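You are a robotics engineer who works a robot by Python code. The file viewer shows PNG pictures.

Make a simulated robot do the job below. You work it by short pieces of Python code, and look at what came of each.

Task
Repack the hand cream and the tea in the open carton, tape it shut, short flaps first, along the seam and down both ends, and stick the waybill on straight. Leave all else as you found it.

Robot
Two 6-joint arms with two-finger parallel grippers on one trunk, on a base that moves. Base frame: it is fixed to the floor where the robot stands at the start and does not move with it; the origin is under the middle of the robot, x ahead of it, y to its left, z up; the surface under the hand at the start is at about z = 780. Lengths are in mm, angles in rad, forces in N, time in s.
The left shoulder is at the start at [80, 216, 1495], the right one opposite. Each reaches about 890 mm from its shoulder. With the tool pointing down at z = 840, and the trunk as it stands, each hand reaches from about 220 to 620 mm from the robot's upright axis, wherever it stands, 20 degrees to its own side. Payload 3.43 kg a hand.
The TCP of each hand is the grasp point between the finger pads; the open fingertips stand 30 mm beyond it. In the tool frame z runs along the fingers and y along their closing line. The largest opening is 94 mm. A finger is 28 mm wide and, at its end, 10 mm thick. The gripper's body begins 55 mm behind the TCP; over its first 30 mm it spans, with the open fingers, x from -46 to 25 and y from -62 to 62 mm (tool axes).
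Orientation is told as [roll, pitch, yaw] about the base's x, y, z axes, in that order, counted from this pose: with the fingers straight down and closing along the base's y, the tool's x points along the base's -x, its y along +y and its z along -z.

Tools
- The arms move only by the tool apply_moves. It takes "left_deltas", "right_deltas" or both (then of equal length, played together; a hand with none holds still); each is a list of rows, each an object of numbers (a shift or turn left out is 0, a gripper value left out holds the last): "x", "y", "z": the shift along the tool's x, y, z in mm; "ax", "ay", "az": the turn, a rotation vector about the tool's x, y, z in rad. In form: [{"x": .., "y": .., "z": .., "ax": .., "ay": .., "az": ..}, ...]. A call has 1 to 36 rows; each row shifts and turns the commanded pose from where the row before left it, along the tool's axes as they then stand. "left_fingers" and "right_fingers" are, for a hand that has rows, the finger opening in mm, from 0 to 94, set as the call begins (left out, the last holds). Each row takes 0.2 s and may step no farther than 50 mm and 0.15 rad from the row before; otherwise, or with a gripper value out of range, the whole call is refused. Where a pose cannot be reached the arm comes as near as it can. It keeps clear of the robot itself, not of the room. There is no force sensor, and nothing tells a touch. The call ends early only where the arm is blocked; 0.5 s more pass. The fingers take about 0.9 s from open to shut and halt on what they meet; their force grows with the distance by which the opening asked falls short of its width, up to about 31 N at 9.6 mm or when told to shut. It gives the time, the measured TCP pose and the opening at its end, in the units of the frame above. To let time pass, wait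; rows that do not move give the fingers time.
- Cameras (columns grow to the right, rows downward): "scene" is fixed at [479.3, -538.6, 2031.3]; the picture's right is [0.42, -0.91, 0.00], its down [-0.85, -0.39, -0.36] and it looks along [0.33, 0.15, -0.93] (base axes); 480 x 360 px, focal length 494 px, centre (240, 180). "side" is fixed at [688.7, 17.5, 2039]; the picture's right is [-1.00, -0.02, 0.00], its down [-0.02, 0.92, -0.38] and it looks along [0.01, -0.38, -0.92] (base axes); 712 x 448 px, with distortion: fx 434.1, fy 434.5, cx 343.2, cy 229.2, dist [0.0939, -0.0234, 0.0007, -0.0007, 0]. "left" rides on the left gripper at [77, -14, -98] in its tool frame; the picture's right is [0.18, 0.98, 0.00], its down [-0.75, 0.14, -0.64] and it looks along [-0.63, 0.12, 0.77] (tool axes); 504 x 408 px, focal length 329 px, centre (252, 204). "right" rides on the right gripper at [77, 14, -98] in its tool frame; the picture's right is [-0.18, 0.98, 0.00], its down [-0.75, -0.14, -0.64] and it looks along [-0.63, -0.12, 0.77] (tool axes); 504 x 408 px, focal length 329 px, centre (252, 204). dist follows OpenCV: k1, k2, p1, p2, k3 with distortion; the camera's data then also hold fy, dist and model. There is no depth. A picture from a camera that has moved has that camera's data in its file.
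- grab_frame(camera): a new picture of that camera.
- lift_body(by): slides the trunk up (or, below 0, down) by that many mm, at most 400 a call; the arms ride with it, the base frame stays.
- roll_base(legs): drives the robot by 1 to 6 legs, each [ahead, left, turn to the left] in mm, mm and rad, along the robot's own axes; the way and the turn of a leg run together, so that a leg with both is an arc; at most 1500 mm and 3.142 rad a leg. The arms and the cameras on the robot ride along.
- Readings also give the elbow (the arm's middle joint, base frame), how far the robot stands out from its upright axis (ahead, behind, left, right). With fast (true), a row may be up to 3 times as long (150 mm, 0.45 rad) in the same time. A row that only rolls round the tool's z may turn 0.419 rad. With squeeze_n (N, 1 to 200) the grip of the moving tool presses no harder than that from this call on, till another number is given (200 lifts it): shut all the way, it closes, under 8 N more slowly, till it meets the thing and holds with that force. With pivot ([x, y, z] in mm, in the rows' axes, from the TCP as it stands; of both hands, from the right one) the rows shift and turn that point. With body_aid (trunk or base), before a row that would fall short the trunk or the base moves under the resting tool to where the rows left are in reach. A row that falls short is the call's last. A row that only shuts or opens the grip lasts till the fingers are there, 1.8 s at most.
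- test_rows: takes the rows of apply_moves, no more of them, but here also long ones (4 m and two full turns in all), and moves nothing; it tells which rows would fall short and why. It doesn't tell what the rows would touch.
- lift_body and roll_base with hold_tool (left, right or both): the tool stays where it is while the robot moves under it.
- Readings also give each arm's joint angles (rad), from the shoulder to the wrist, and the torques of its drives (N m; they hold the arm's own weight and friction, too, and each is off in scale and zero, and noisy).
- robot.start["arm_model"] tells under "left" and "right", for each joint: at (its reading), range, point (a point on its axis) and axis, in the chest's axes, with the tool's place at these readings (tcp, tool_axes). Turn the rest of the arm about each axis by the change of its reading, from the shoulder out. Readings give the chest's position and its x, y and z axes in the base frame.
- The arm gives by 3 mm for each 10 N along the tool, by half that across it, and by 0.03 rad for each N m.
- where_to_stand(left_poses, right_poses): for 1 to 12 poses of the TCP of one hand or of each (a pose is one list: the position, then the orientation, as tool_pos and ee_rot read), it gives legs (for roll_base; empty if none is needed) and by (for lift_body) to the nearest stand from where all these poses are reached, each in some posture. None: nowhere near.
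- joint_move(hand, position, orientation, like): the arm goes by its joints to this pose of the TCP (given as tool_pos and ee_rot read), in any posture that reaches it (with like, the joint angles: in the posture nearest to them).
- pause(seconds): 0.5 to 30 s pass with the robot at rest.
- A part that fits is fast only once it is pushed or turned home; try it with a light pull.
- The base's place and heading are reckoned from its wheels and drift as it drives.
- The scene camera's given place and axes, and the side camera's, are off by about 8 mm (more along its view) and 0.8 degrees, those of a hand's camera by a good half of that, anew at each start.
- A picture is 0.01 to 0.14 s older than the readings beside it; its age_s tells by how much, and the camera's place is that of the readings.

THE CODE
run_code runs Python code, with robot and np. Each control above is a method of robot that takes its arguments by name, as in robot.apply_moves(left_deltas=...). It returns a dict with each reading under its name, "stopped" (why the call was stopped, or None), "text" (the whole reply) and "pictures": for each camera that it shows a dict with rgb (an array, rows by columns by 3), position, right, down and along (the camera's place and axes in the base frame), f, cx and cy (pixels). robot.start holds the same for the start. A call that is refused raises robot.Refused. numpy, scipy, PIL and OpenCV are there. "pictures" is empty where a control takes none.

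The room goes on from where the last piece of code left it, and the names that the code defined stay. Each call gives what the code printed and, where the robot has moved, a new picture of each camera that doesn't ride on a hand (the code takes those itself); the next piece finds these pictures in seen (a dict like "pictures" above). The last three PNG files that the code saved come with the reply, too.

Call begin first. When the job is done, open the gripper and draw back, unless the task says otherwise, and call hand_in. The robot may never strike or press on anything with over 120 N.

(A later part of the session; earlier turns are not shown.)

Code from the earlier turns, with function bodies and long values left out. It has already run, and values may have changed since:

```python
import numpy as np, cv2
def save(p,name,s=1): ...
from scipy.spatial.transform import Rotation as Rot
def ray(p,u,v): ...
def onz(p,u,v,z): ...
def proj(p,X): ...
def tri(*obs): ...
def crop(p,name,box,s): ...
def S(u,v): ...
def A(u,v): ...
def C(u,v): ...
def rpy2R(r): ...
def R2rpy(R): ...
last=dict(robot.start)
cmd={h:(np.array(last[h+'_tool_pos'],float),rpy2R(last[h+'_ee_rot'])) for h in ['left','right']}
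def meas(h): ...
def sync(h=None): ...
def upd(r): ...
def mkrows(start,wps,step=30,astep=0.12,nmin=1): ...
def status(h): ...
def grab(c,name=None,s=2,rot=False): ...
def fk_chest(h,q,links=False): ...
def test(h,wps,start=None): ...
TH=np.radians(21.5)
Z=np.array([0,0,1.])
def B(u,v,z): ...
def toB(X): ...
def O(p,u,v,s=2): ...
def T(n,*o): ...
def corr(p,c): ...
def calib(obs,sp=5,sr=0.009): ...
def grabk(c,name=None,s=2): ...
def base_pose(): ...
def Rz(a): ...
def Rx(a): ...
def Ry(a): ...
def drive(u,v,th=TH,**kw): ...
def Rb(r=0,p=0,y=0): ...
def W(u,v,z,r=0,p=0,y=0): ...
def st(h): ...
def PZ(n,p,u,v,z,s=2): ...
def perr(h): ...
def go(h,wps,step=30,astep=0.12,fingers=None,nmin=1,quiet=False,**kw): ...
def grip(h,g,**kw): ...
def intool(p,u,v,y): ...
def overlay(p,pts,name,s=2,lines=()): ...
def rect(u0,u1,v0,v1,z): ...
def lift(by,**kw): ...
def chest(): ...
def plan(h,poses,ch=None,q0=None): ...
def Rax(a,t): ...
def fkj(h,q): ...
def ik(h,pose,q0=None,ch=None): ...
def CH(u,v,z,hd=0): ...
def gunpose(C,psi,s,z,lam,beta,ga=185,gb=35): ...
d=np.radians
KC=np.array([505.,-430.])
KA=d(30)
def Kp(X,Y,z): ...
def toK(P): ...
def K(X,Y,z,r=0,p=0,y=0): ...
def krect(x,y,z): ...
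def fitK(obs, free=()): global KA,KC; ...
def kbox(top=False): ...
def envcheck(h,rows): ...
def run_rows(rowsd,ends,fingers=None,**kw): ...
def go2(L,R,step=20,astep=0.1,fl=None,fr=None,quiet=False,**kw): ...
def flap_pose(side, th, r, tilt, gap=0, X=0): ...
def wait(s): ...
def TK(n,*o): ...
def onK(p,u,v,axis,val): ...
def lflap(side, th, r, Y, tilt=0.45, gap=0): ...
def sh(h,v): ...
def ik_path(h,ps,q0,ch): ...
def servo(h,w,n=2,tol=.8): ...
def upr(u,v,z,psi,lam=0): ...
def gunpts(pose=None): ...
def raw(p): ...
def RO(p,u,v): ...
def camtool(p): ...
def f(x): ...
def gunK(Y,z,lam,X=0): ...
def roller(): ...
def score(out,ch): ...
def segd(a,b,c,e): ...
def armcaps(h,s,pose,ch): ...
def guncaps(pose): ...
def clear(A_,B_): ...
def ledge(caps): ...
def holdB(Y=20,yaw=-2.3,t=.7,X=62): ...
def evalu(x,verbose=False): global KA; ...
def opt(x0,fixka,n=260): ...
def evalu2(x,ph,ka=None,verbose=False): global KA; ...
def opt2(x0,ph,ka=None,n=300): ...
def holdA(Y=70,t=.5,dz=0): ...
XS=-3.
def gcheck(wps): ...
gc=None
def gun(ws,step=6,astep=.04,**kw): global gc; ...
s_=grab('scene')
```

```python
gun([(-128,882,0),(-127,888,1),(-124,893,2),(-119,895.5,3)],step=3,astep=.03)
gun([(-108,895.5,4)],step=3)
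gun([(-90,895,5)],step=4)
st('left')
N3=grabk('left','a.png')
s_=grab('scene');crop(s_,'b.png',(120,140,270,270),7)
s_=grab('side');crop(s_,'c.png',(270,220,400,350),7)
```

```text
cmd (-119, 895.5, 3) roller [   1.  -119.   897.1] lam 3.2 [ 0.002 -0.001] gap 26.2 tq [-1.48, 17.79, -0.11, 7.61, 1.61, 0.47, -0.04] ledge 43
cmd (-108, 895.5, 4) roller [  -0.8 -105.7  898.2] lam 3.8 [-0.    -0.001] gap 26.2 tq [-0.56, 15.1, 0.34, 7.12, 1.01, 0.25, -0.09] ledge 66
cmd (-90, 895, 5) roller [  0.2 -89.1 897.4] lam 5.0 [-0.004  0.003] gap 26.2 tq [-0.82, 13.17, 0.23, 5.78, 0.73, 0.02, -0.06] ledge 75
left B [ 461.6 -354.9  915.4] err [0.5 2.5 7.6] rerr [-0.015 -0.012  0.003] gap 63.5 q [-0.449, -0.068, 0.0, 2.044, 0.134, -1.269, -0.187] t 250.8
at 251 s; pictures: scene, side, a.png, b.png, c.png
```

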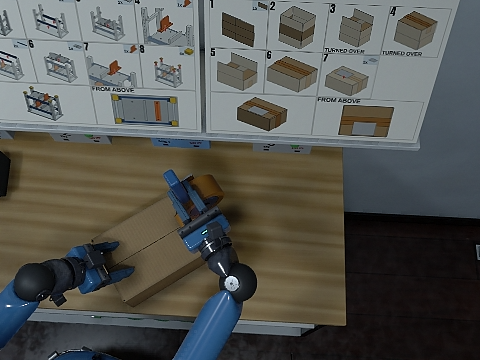

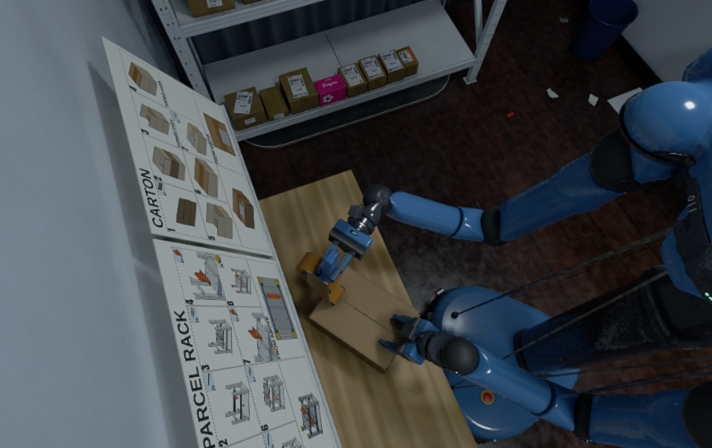

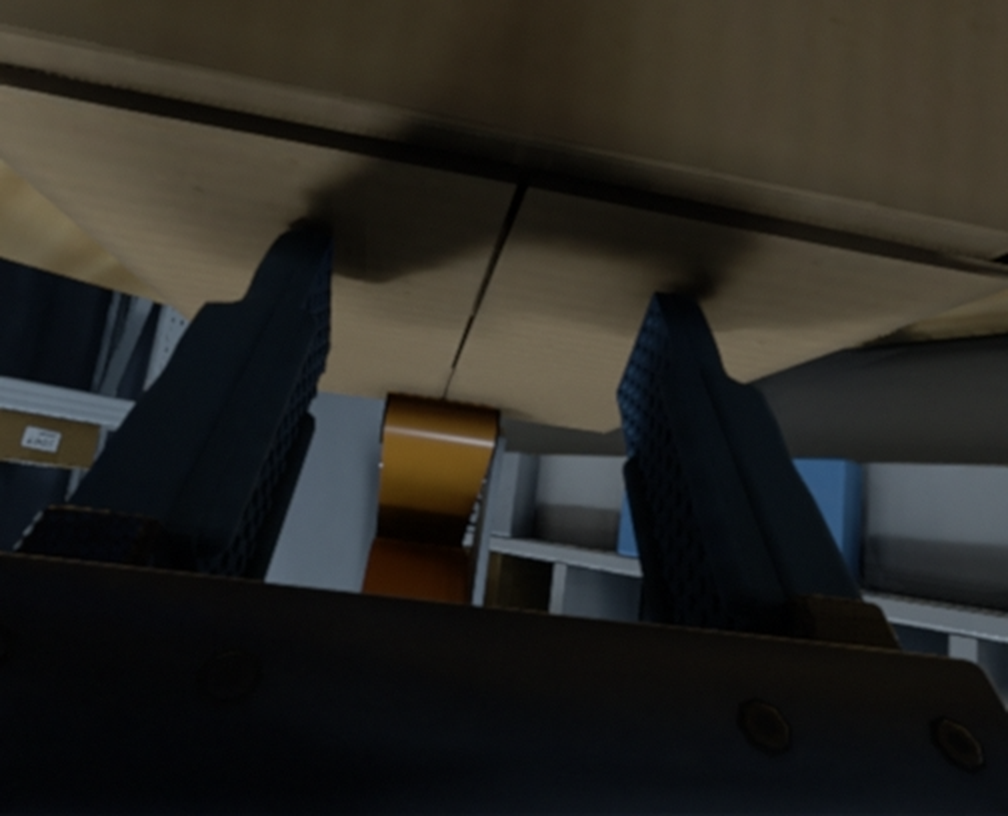

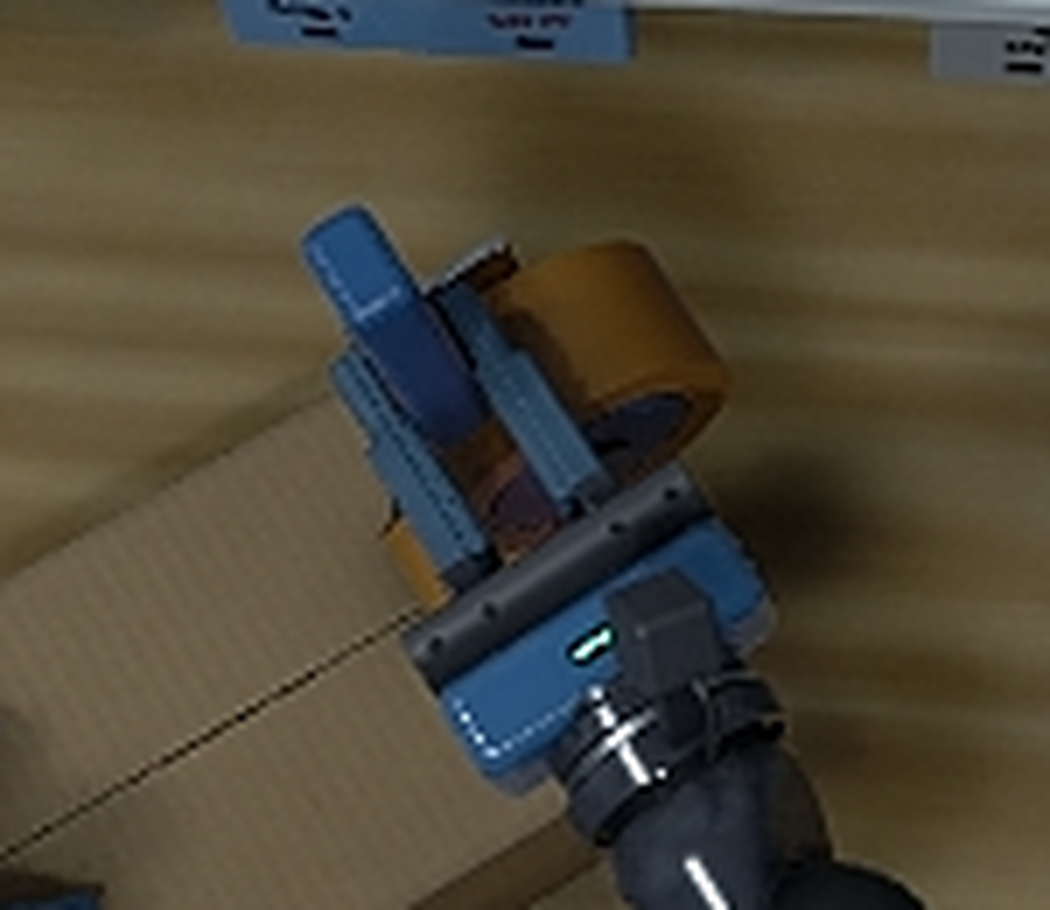

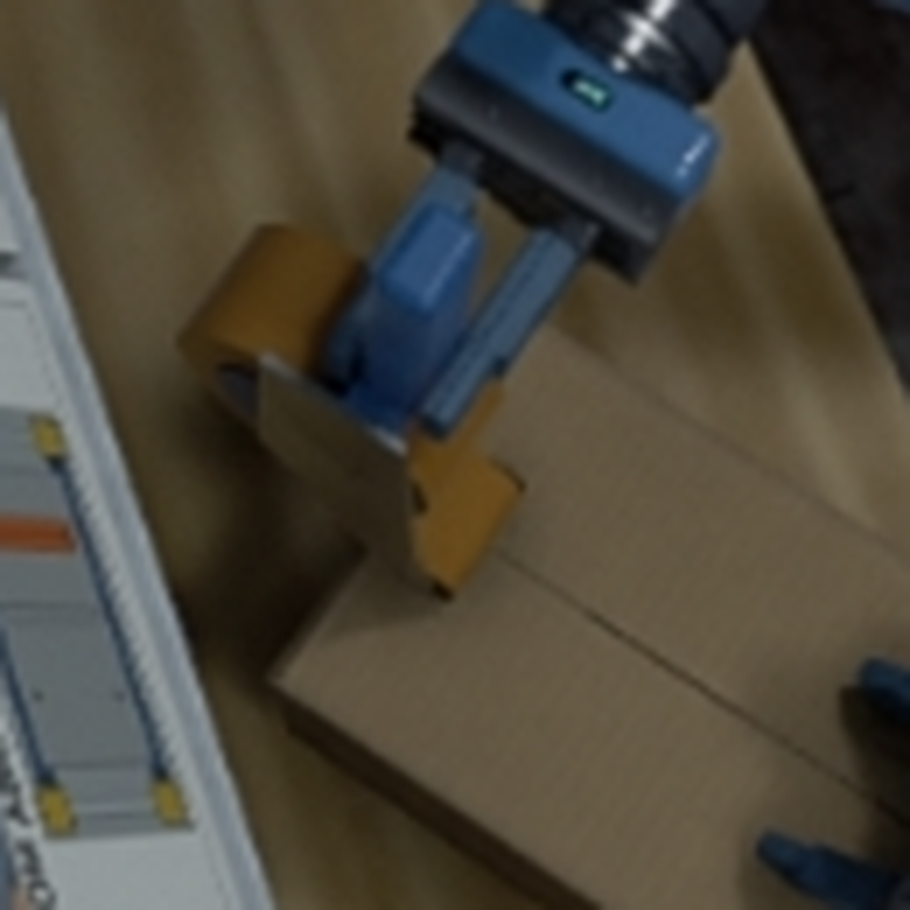

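```python
gun([(-80,894,6),(-50,894,12)],step=4,astep=.02)
gun([(-15,894,18)],step=4,astep=.02)
st('left')
N3=grabk('left','a.png')
s_=grab('scene');crop(s_,'b.png',(90,150,240,290),7)
s_=grab('side');crop(s_,'c.png',(290,230,420,370),7)
```

```text
cmd (-50, 894, 12) roller [ -1.  -49.4 896.4] lam 12.4 [-0.003  0.001] gap 26.2 tq [-1.58, 9.52, 0.32, 5.16, 0.26, -0.18, 0.11] ledge 89
cmd (-15, 894, 18) roller [ -0.5 -15.2 896.1] lam 18.9 [-0.001 -0.002] gap 26.2 tq [-0.84, 7.04, 0.4, 5.06, 0.61, -0.04, 0.2] ledge 112
left B [ 461.5 -354.8  915.4] err [0.4 2.5 7.6] rerr [-0.016 -0.013  0.003] gap 63.5 q [-0.449, -0.068, 0.0, 2.044, 0.134, -1.269, -0.187] t 257.8
at 258 s; pictures: scene, side, a.png, b.png, c.png
```

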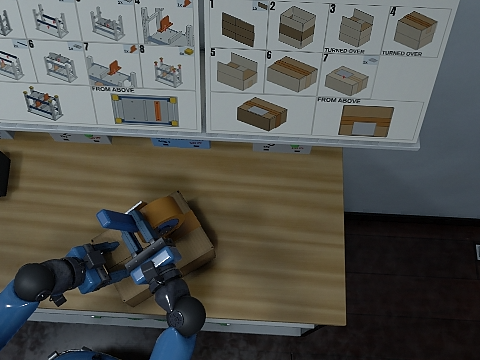

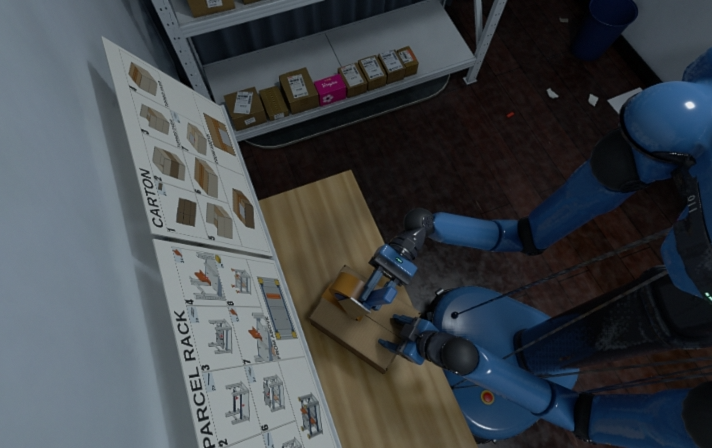

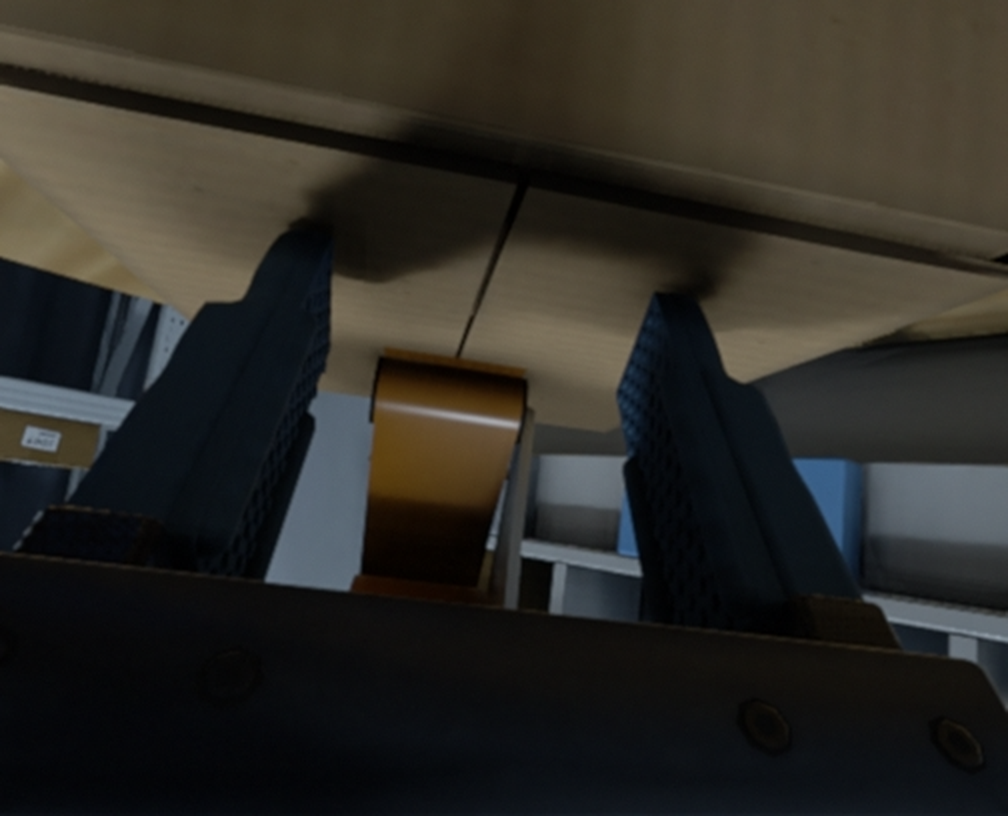

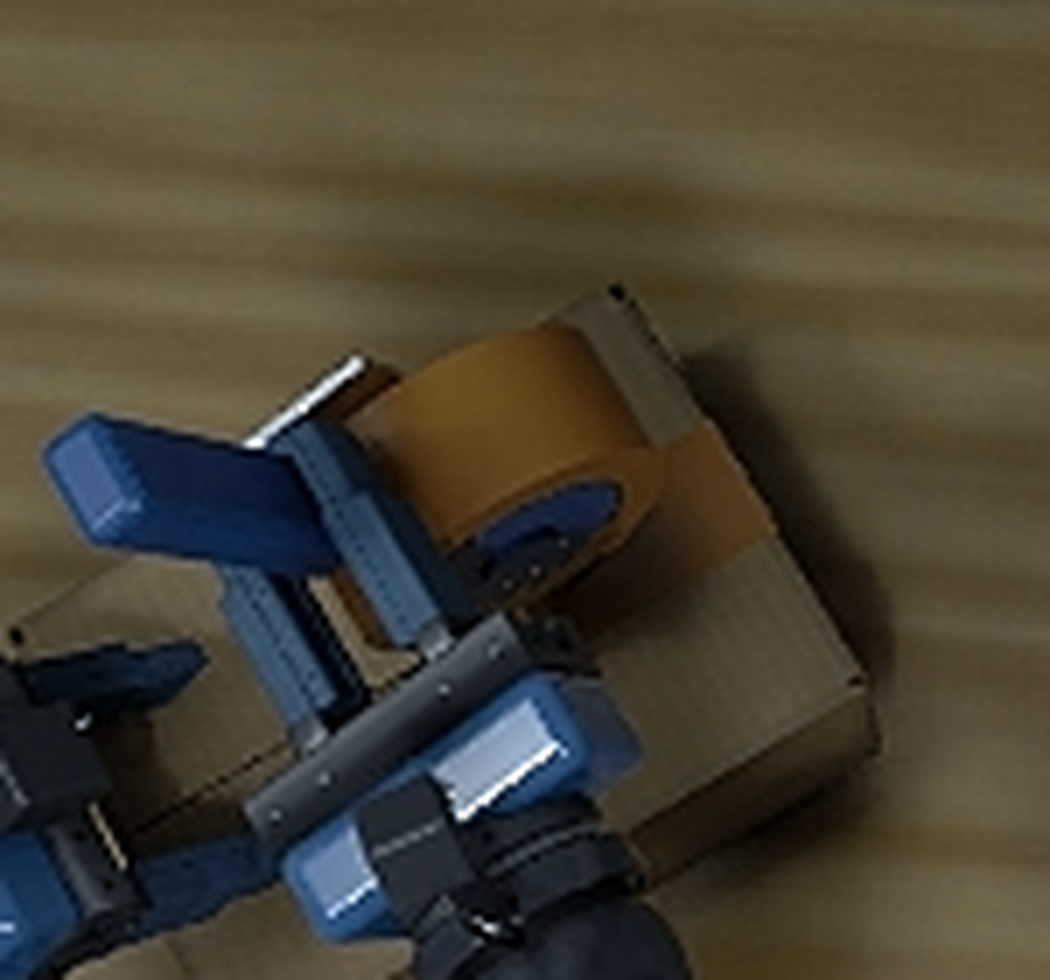

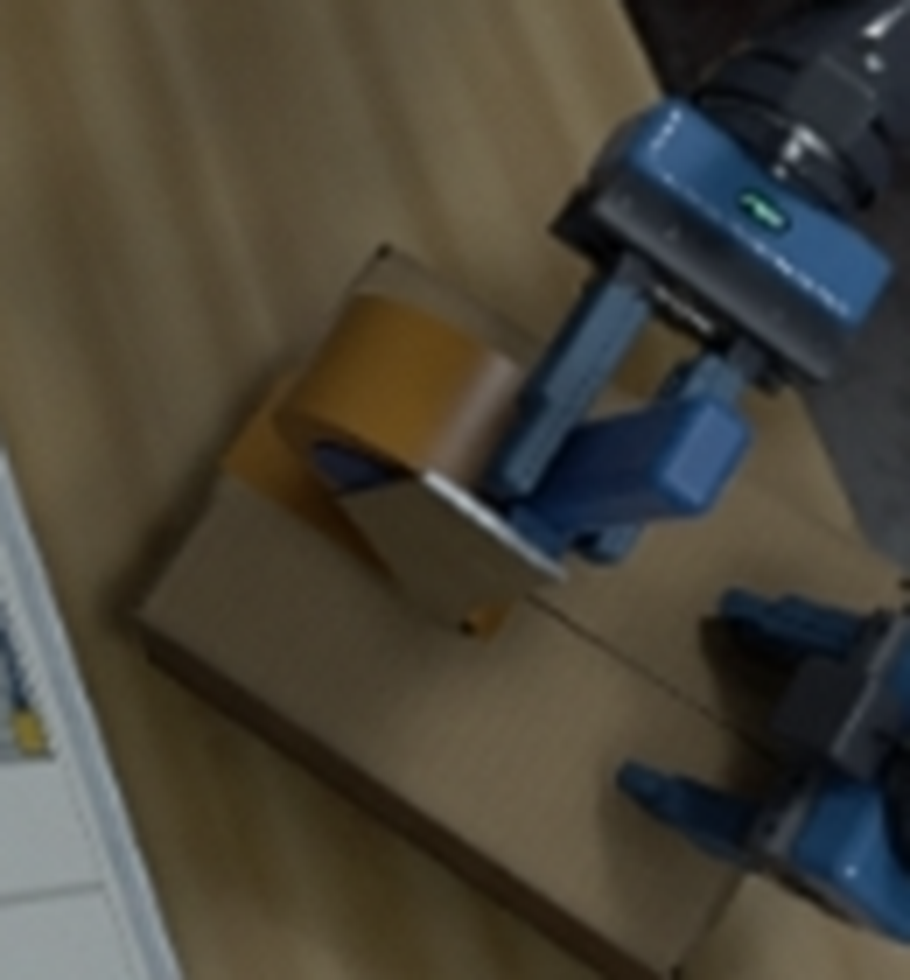

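```python
p2=[(20,896,18),(60,896,30),(110,896,55),(133,880,60),(133,812,60),(133,812,35),(140,812,15)]
def ev(bu,dv,hd,zc,hy,hyaw,ht,X=64,verbose=False):
    ch=CH(bu,KC[1]+dv,zc,d(hd));ps=[gunK(*w) for w in p2]
    ro=ik_path('right',ps,last['right_joint angles'],ch);hl=[holdB(hy,hyaw,ht,X)]
    lo=ik_path('left',hl,[0,0.4,0,1.3,.8,-1.5,-1.3],ch);la=ik_path('left',[holdA(75,.7)],last['left_joint angles'],ch)
    cl=armcaps('left',lo[0],hl[0],ch)
    c=[clear(cl[:2],armcaps('right',s,w,ch)+guncaps(w)) for s,w in zip(ro,ps)]
    c2=[clear(cl[2:],armcaps('right',s,w,ch)+guncaps(w)) for s,w in zip(ro,ps)]
    terms=[score(ro,ch),score(lo,ch),score(la,ch),min(c)/200,(min(c2)+30)/150,ledge(cl)/70]
    if verbose: print(np.round(terms,2),np.round(c),np.round(c2));plan('right',ps,ch,last['right_joint angles']);plan('left',hl,ch,[0,0.4,0,1.3,.8,-1.5,-1.3])
    return round(float(min(terms)),2),[round(float(t),2) for t in terms]
res=[]
for bu,dv,hd in [(5,205,-15.7),(5,300,-15.7),(-20,370,-15.7),(5,370,-25),(5,420,-25),(20,420,-35)]:
    best=max((ev(bu,dv,hd,1342,hy,hyaw,ht),hy,hyaw,ht) for hy in (0,50) for hyaw in (-2.3,-2.6) for ht in (.9,1.2))
    print(bu,dv,hd,best)
```

```text
5 205 -15.7 ((-1.69, [-1.69, 0.63, 0.39, -0.05, 0.3, 1.45]), 0, -2.3, 1.2)
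5 300 -15.7 ((0.24, [0.3, 0.75, 0.73, 0.24, 0.3, 1.88]), 50, -2.3, 1.2)
-20 370 -15.7 ((0.31, [0.32, 0.56, 0.82, 0.31, 0.32, 1.02]), 50, -2.6, 0.9)
5 370 -25 ((0.35, [0.41, 0.37, 0.76, 0.35, 0.37, 0.93]), 0, -2.6, 1.2)
5 420 -25 ((0.35, [0.37, 0.36, 0.8, 0.43, 0.35, 0.8]), 0, -2.6, 0.9)
20 420 -35 ((0.37, [0.46, 0.6, 0.75, 0.43, 0.37, 0.93]), 0, -2.6, 1.2)
at 258 s; pictures: none, as the robot has not moved
```

```python
print(ev(0,365,-22,1342,10,-2.55,1.05,verbose=True))
keep={h:cmd[h] for h in cmd};m0={h:meas(h) for h in cmd}
def hold_drive(u,v,th):
    p,t=base_pose();dd=Rz(-(t+th)/2)@(B(u,v,0)-p)
    r=upd(robot.roll_base(legs=[[float(dd[0]),float(dd[1]),float(th-t)]],hold_tool='both'))
    p,t=base_pose();print('base',toB(p),np.degrees(t-TH).round(1),r['stopped'])
    for h in cmd: print(h,'moved',toB(meas(h)[0]-m0[h][0]),last[h+'_joint torques'])
    print(roller())
hold_drive(3,-150,TH-d(19))
N3=grabk('left','a.png');g5=grabk('right','b.png')
```

```text
[0.39 0.6  0.77 0.28 0.34 1.23] [158. 133.  75.  57.  83.  98. 127.] [22. 39. 63. 74. 72. 44. 35.]
[ 480.  -405.1 1078.8] q [ 0.24  0.15  0.    1.82  1.45 -1.3   1.67] err 0.0 marg 0.71 elb [  68. -350.  990.] wr [ 317. -530. 1079.]
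[ 433.  -343.6 1069.6] q [ 0.17 -0.05  0.    2.03  1.42 -1.24  1.48] err 0.2 marg 0.54 elb [   9. -307.  978.] wr [ 270. -468. 1070.]
[ 361.6 -250.2 1027. ] q [-0.02 -0.37  0.    2.17  1.43 -1.03  0.88] err 0.0 marg 0.39 elb [ -98. -262.  991.] wr [ 199. -375. 1027.]
[ 341.  -223.3  999.2] q [-0.12 -0.46  0.    2.14  1.49 -0.92  0.66] err 0.0 marg 0.42 elb [-130. -263. 1001.] wr [ 178. -348.  999.]
[ 341.  -223.3  931.2] q [-0.12 -0.44  0.    1.91  1.64 -0.92  0.4 ] err 0.1 marg 0.65 elb [-123. -265.  998.] wr [ 178. -348.  931.]
[ 379.6 -273.8  979.5] q [ 0.04 -0.31  0.    1.98  1.52 -1.08  1.07] err 0.0 marg 0.59 elb [ -74. -266.  986.] wr [ 217. -398.  980.]
[ 413.  -317.4  995.8] q [ 0.13 -0.17  0.    1.91  1.5  -1.17  1.49] err 0.1 marg 0.66 elb [ -28. -285.  979.] wr [ 250. -442.  996.]
[ 571.5 -360.9  906.9] q [-0.17  0.64  0.    0.85  1.05 -1.33 -1.53] err 0.0 marg 0.68 elb [ 363.  -27. 1073.] wr [ 629. -192. 1009.]
(0.28, [0.39, 0.6, 0.77, 0.28, 0.34, 1.23])
base [   4.6 -153.7    0. ] -18.3 None
left moved [ 0.5 -1.9  0.2] [-0.77, 0.94, -1.73, 2.39, -0.06, -2.51, -0.18]
right moved [ 2.  -2.3  1. ] [-1.31, 8.69, 0.04, 4.63, 0.09, -0.1, 0.12]
(array([  0. , -17.2, 897. ]), np.float64(18.6), array([ 0.006, -0.002]))
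at 260 s; pictures: scene, side, a.png, b.png
```

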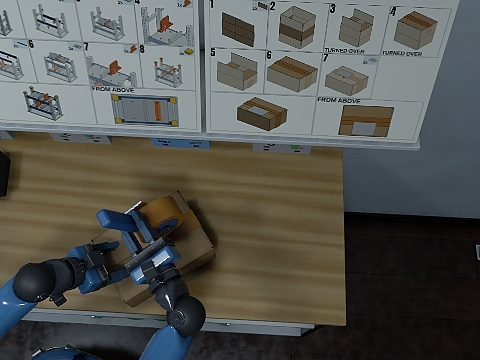

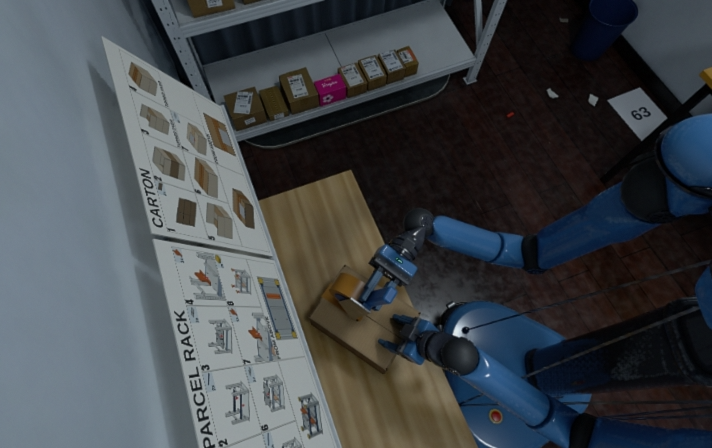

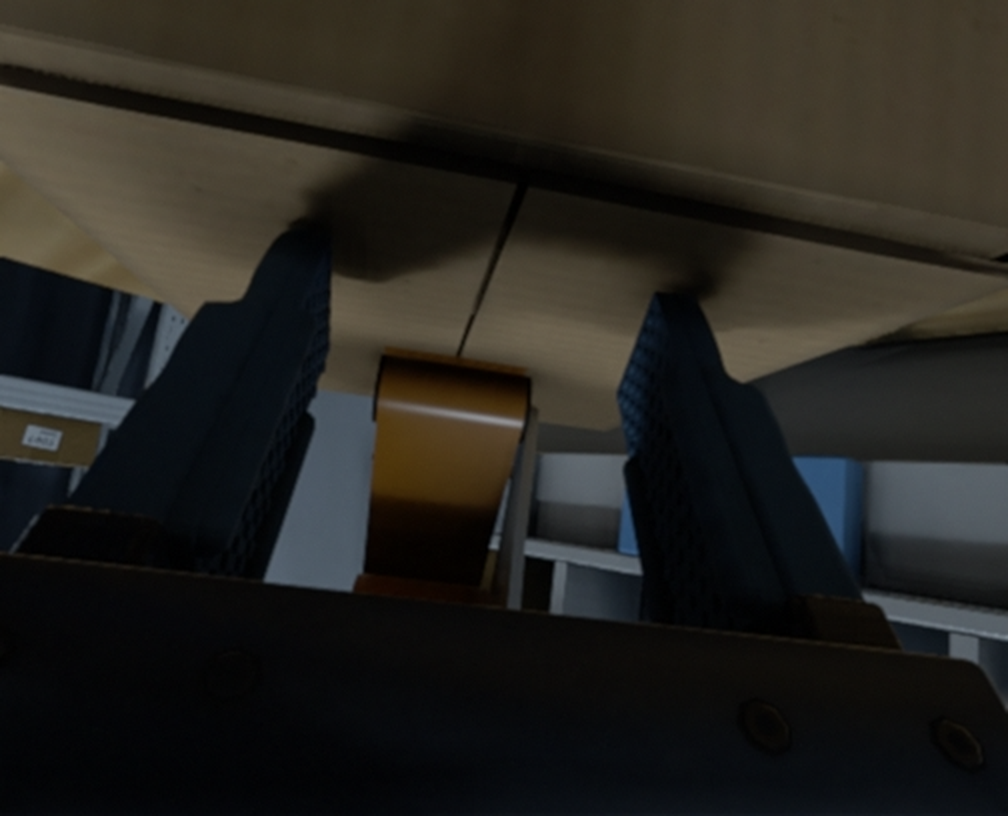

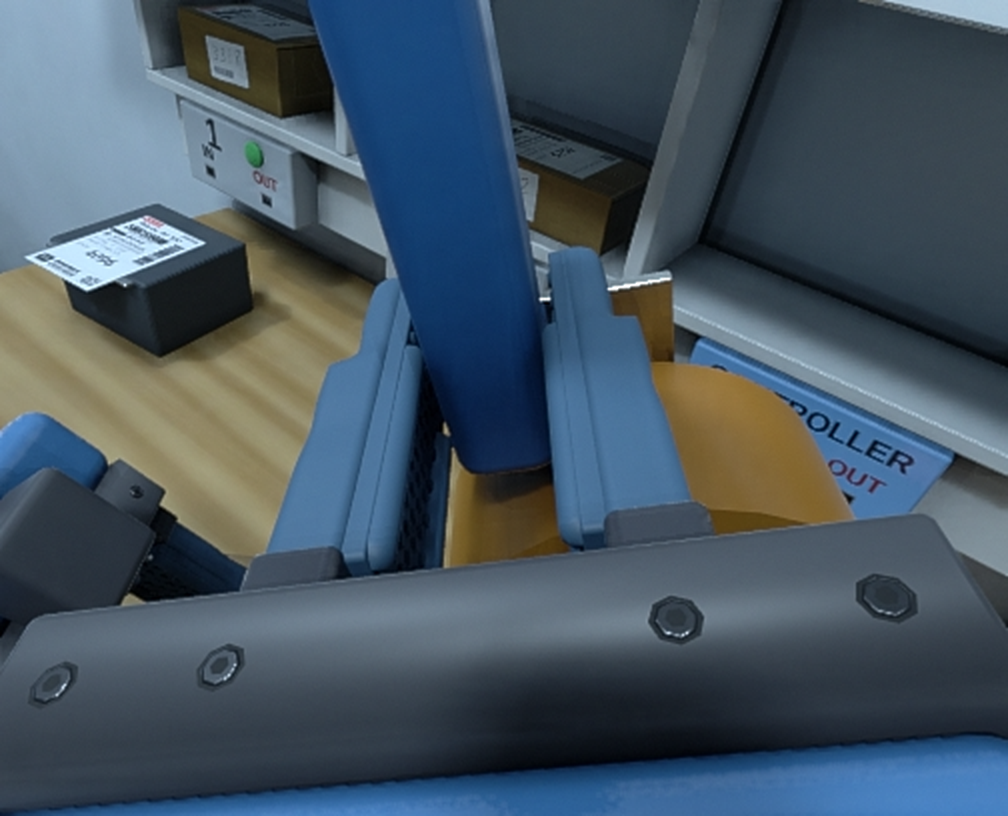

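```python
hold_drive(0,-62,TH-d(22.5))
N4=grabk('left','a.png');st('left');st('right')
```

```text
base [ -2.3 -66.1   0. ] -22.6 None
left moved [ 2.1 -4.8  0.7] [-0.14, 8.48, -1.88, 9.12, -0.12, 0.38, -0.06]
right moved [ 1.9 -3.2  1.4] [-0.43, 14.36, 0.14, 5.83, 0.89, 0.14, -0.08]
(array([ -0.5, -16.8, 897.3]), np.float64(18.3), array([ 0.006, -0.001]))
left B [ 463.6 -359.6  916.1] err [ 2.5 -2.3  8.3] rerr [-0.021 -0.018 -0.004] gap 63.8 q [-0.609, 0.204, 0.0, 1.717, -0.059, -1.197, 0.084] t 262.6
right B [ 501.5 -434.1 1079.9] err [2.7 0.7 3.1] rerr [-0.004 -0.002  0.006] gap 26.2 q [0.251, 0.265, 0.0, 1.667, 1.475, -1.323, 1.625] t 262.6
at 263 s; pictures: scene, side, a.png
```

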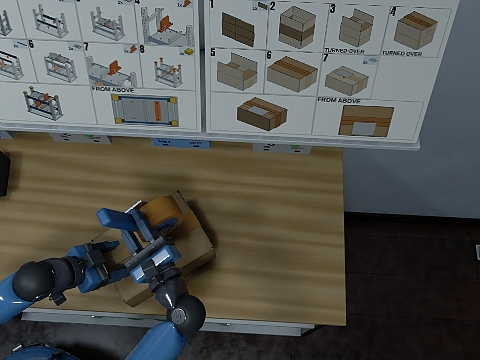

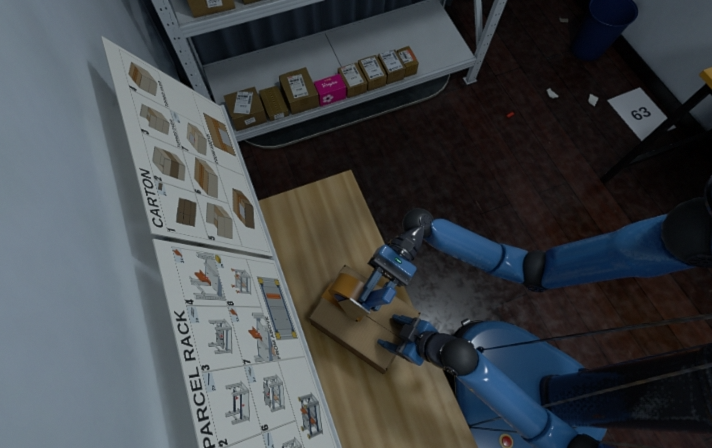

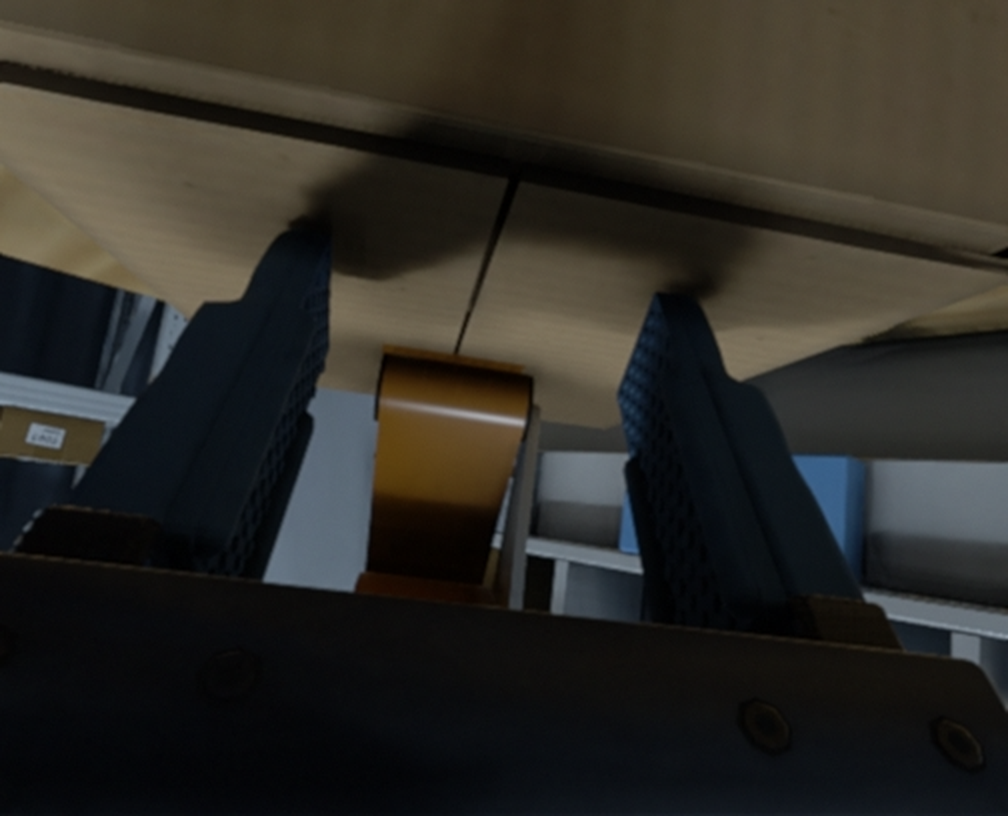

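```python
sync();cmd['right']=(cmd['right'][0]-1.2*Z,cmd['right'][1]);XS=-1.5
go('left',[sh('left',[0,0,-3])],step=3)
gun([(0,894,17),(15,894,15)],step=4,astep=.02)
Yk=Kp(0,1,0)-Kp(0,0,0);Xk=Kp(1,0,0)-Kp(0,0,0)
go('left',[sh('left',10*Z),sh('left',18*Z+40*Yk)],step=6)
N4=grabk('left','a.png')
go('left',[K(60,190,935,0,-.55,-1.8)],step=20,fingers=94)
N5=grabk('left');overlay(N5,gunpts(),'b.png',lines=kbox())
print(roller())
```

```text
left B [ 463.5 -359.7  916.1] err [-0.  -0.1  3. ] rerr [0. 0. 0.] gap 64.1 q [-0.609, 0.204, 0.0, 1.716, -0.061, -1.197, 0.086] t 263.0
cmd (15, 894, 15) roller [  0.1  12.3 897.8] lam 15.6 [-0.  0.] gap 26.2 tq [-1.54, 10.13, 0.34, 4.98, 0.34, -0.24, 0.23] ledge 129
left B [ 440.  -326.1  930.9] err [ 0.7  1.8 -0.2] rerr [ 0.001  0.004 -0.002] gap 63.9 q [-0.613, 0.112, 0.0, 1.888, -0.061, -1.279, 0.084] t 267.6
left B [ 449.3 -244.6  936.1] err [-1.4  0.3  1.1] rerr [-0.002  0.006 -0.   ] gap 94.1 q [-0.386, 0.068, 0.0, 2.026, 0.192, -1.576, -0.312] t 269.1
(array([  0.1,  12.6, 897.7]), np.float64(15.4), array([0.001, 0.   ]))
at 269 s; pictures: scene, side, a.png, b.png
```

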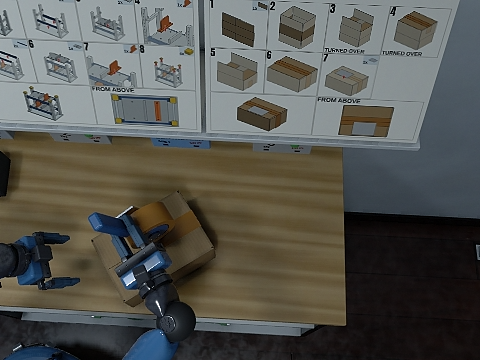

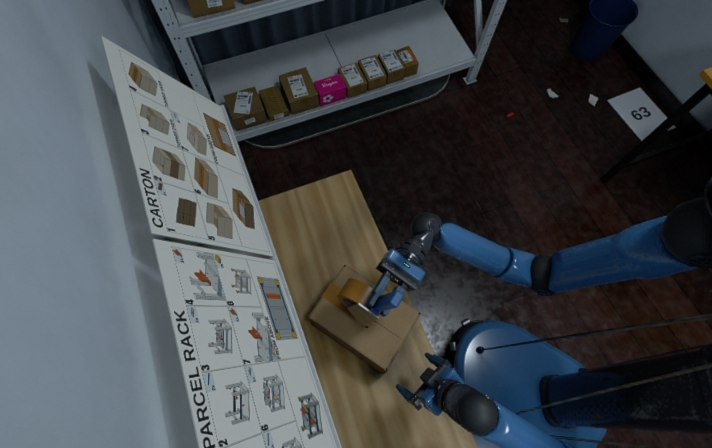

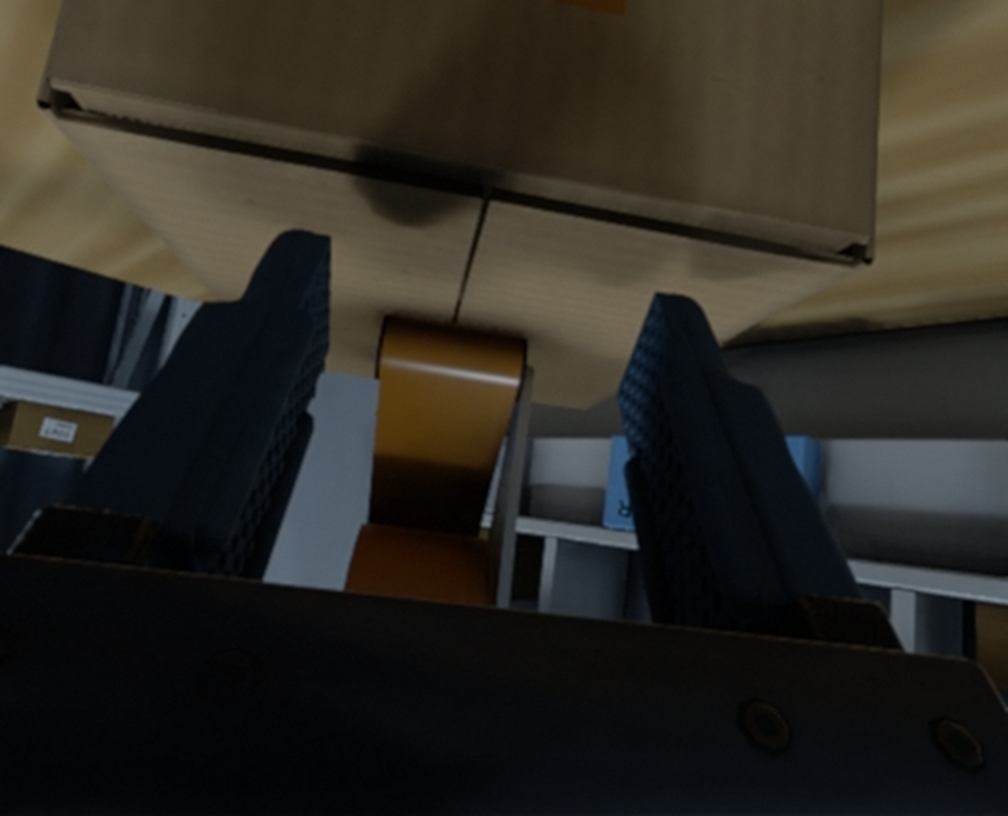

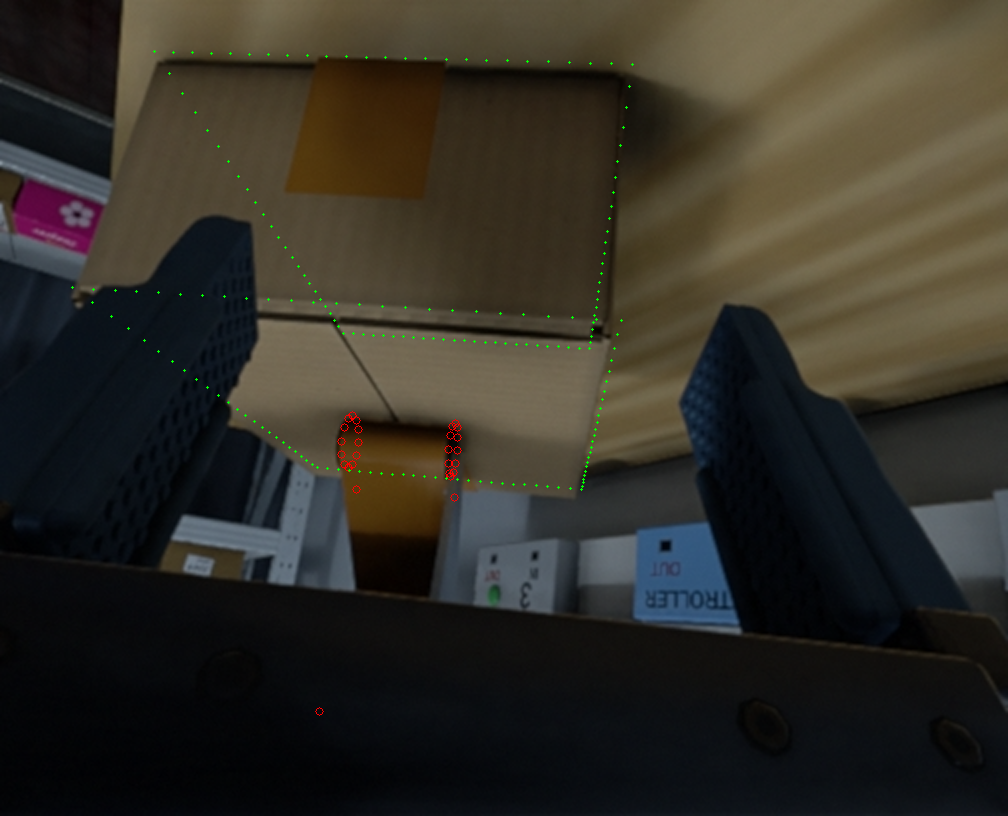

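```python
print(KC,np.degrees(KA))
fitK([(N5,160,62,-1,1,0),(N5,623,75,1,1,0),(N5,611,327,1,1,1),(N5,74,294,-1,1,1),(N5,578,494,1,-1,1),(N4,42,95,-1,1,1),(N4,873,252,1,1,1),(N4,586,406,1,-1,1)],('w','z1'))
KA0=KA;print(roller(),onK(N5,335,321,2,885),onK(N5,397,419,2,885))
def holdB(dz,Y=10,yaw=-2.55,t=1.0,X=62):
    R=K(0,0,0,0,-t,yaw)[1];return Kp(X,Y,885+12.5*np.sin(t)+dz)-30*R[:,2],R
plan('left',[K(150,130,940,0,-.8,-2.2),holdB(25,X=85),holdB(0)])
go('left',[K(150,130,940,0,-.8,-2.2)],fingers=0,step=20)
go('left',[holdB(25,X=80),holdB(6)],step=12)
for dz in (1,-3,-6):
    go('left',[holdB(dz)],step=3);print(last['left_joint torques'])
N6=grabk('left');overlay(N6,gunpts(),'a.png',lines=kbox())
```

```text
[ 518.35735714 -432.31376989] 37.38203186522708
K [ 518.9 -437.6] 37.25 {'w': np.float64(87.9), 'l': np.float64(119.9), 'z0': np.float64(782.9), 'z1': np.float64(882.1)} res [-2.8 -0.5  0.2 -0.3  0.  -0.4  0.1 -0.4 -1.  -1.9  0.9  1.4  0.   0.7  0.7 -1.9]
(array([  2.8,  17.2, 897.7]), np.float64(15.4), array([0.003, 0.   ])) [  0.5 117.5 885. ] [ -1.1  16.4 885. ]
[ 559.7 -243.4  940. ] q [-0.07  0.29  0.    1.65  0.69 -1.51 -0.98] err 0.2 marg 0.50 elb [ 279.   43. 1005.] wr [ 556.  -96. 1083.]
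[ 588.7 -354.3  936.7] q [-0.15  0.66  0.    0.92  0.99 -1.4  -1.44] err 0.2 marg 0.61 elb [ 372.  -26. 1079.] wr [ 644. -191. 1048.]
[ 570.4 -368.3  911.7] q [-0.19  0.64  0.    0.88  0.99 -1.33 -1.47] err 0.0 marg 0.67 elb [ 363.  -32. 1074.] wr [ 626. -205. 1022.]
left B [ 558.8 -242.3  939.6] err [-0.9  1.  -0.4] rerr [-0.002  0.002 -0.006] gap 0.0 q [-0.063, 0.286, 0.0, 1.644, 0.696, -1.508, -0.984] t 270.7
left B [ 571.  -368.6  917. ] err [ 0.6 -0.4 -0.7] rerr [0.    0.001 0.001] gap 0.0 q [-0.183, 0.648, 0.0, 0.888, 0.993, -1.34, -1.463] t 273.8
left B [ 569.9 -368.5  914.4] err [-0.5 -0.3  1.7] rerr [ 0.     0.001 -0.   ] gap 0.0 q [-0.185, 0.648, 0.0, 0.874, 0.995, -1.332, -1.473] t 274.5
[-0.02, 14.61, -1.82, 10.64, 0.8, 0.11, 0.04]
left B [ 571.1 -367.6  912.9] err [0.7 0.7 4.2] rerr [-0.007 -0.001 -0.   ] gap 0.0 q [-0.182, 0.649, 0.0, 0.864, 1.002, -1.328, -1.485] t 275.2
[0.53, 10.85, -1.64, 7.32, -0.4, -0.15, -0.03]
left B [ 570.7 -369.7  912.4] err [ 0.3 -1.4  6.7] rerr [-0.012 -0.002  0.003] gap 0.0 q [-0.18, 0.654, 0.0, 0.85, 1.009, -1.323, -1.497] t 275.8
[-0.66, 8.5, -1.47, 4.2, -1.34, -0.14, 0.03]
at 276 s; pictures: scene, side, a.png
```

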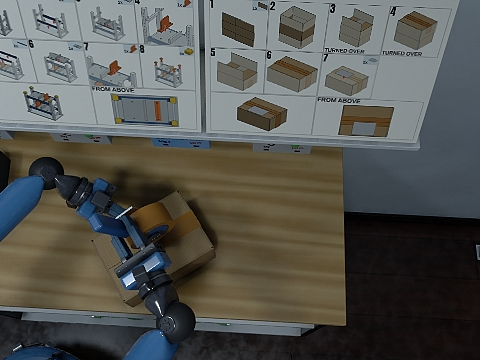

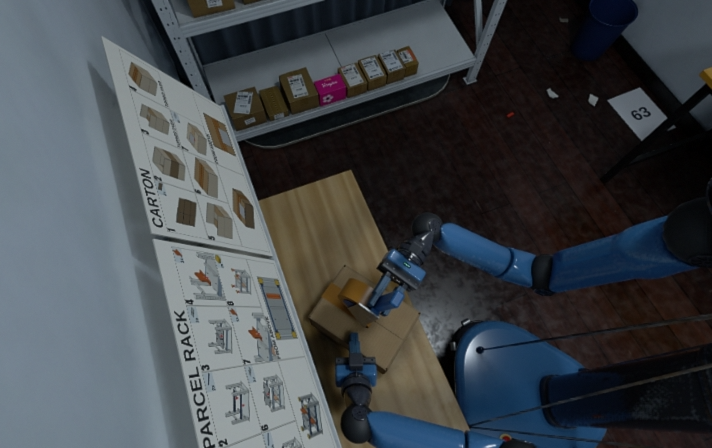

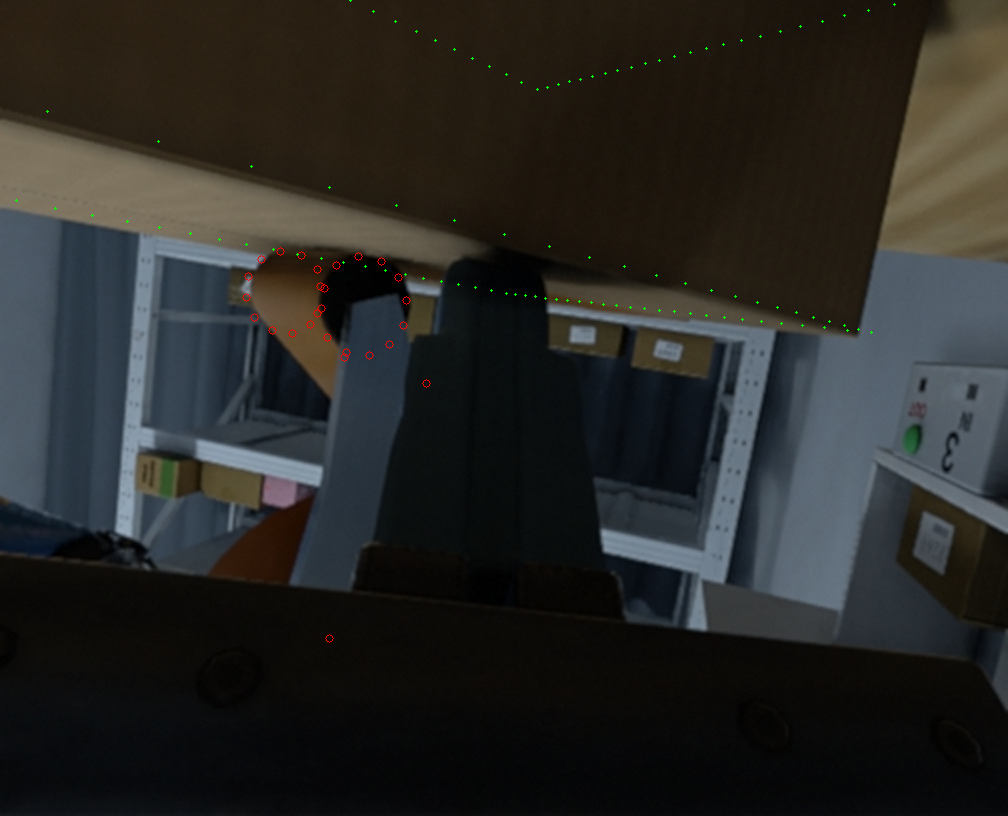

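```python
XS=-0.5
gun([(45,894,25)],step=4,astep=.025)
gun([(75,894,38)],step=4,astep=.025)
gun([(100,893.5,50)],step=4,astep=.025)
gun([(114,893,59)],step=3,astep=.025)
st('left')
s_=grab('scene');crop(s_,'b.png',(40,160,240,350),5)
s_=grab('side');crop(s_,'c.png',(290,240,510,440),5)
```

```text
cmd (45, 894, 25) roller [ -0.7  44.1 898.5] lam 25.4 [-0.008  0.004] gap 26.2 tq [-1.32, 8.92, 0.2, 5.56, 0.77, 0.05, 0.29] ledge 142
cmd (75, 894, 38) roller [ -1.9  75.  896.1] lam 38.3 [-0.004 -0.002] gap 26.2 tq [-1.04, 7.18, 0.14, 6.61, 1.08, 0.25, 0.2] ledge 164
cmd (100, 893.5, 50) roller [  1.2  98.1 897.6] lam 50.8 [-0.005  0.001] gap 26.2 tq [-0.75, 3.09, 0.06, 5.53, 0.82, 0.16, 0.45] ledge 195
cmd (114, 893, 59) roller [  2.4 111.5 896.4] lam 59.8 [-0.007  0.002] gap 26.2 tq [-0.4, 1.88, -0.17, 5.86, 0.96, -0.12, 0.52] ledge 224
left B [ 570.6 -370.   912.4] err [ 0.2 -1.7  6.7] rerr [-0.013 -0.002 -0.   ] gap 0.0 q [-0.182, 0.654, 0.0, 0.852, 1.009, -1.323, -1.496] t 290.5
at 290 s; pictures: scene, side, b.png, c.png
```

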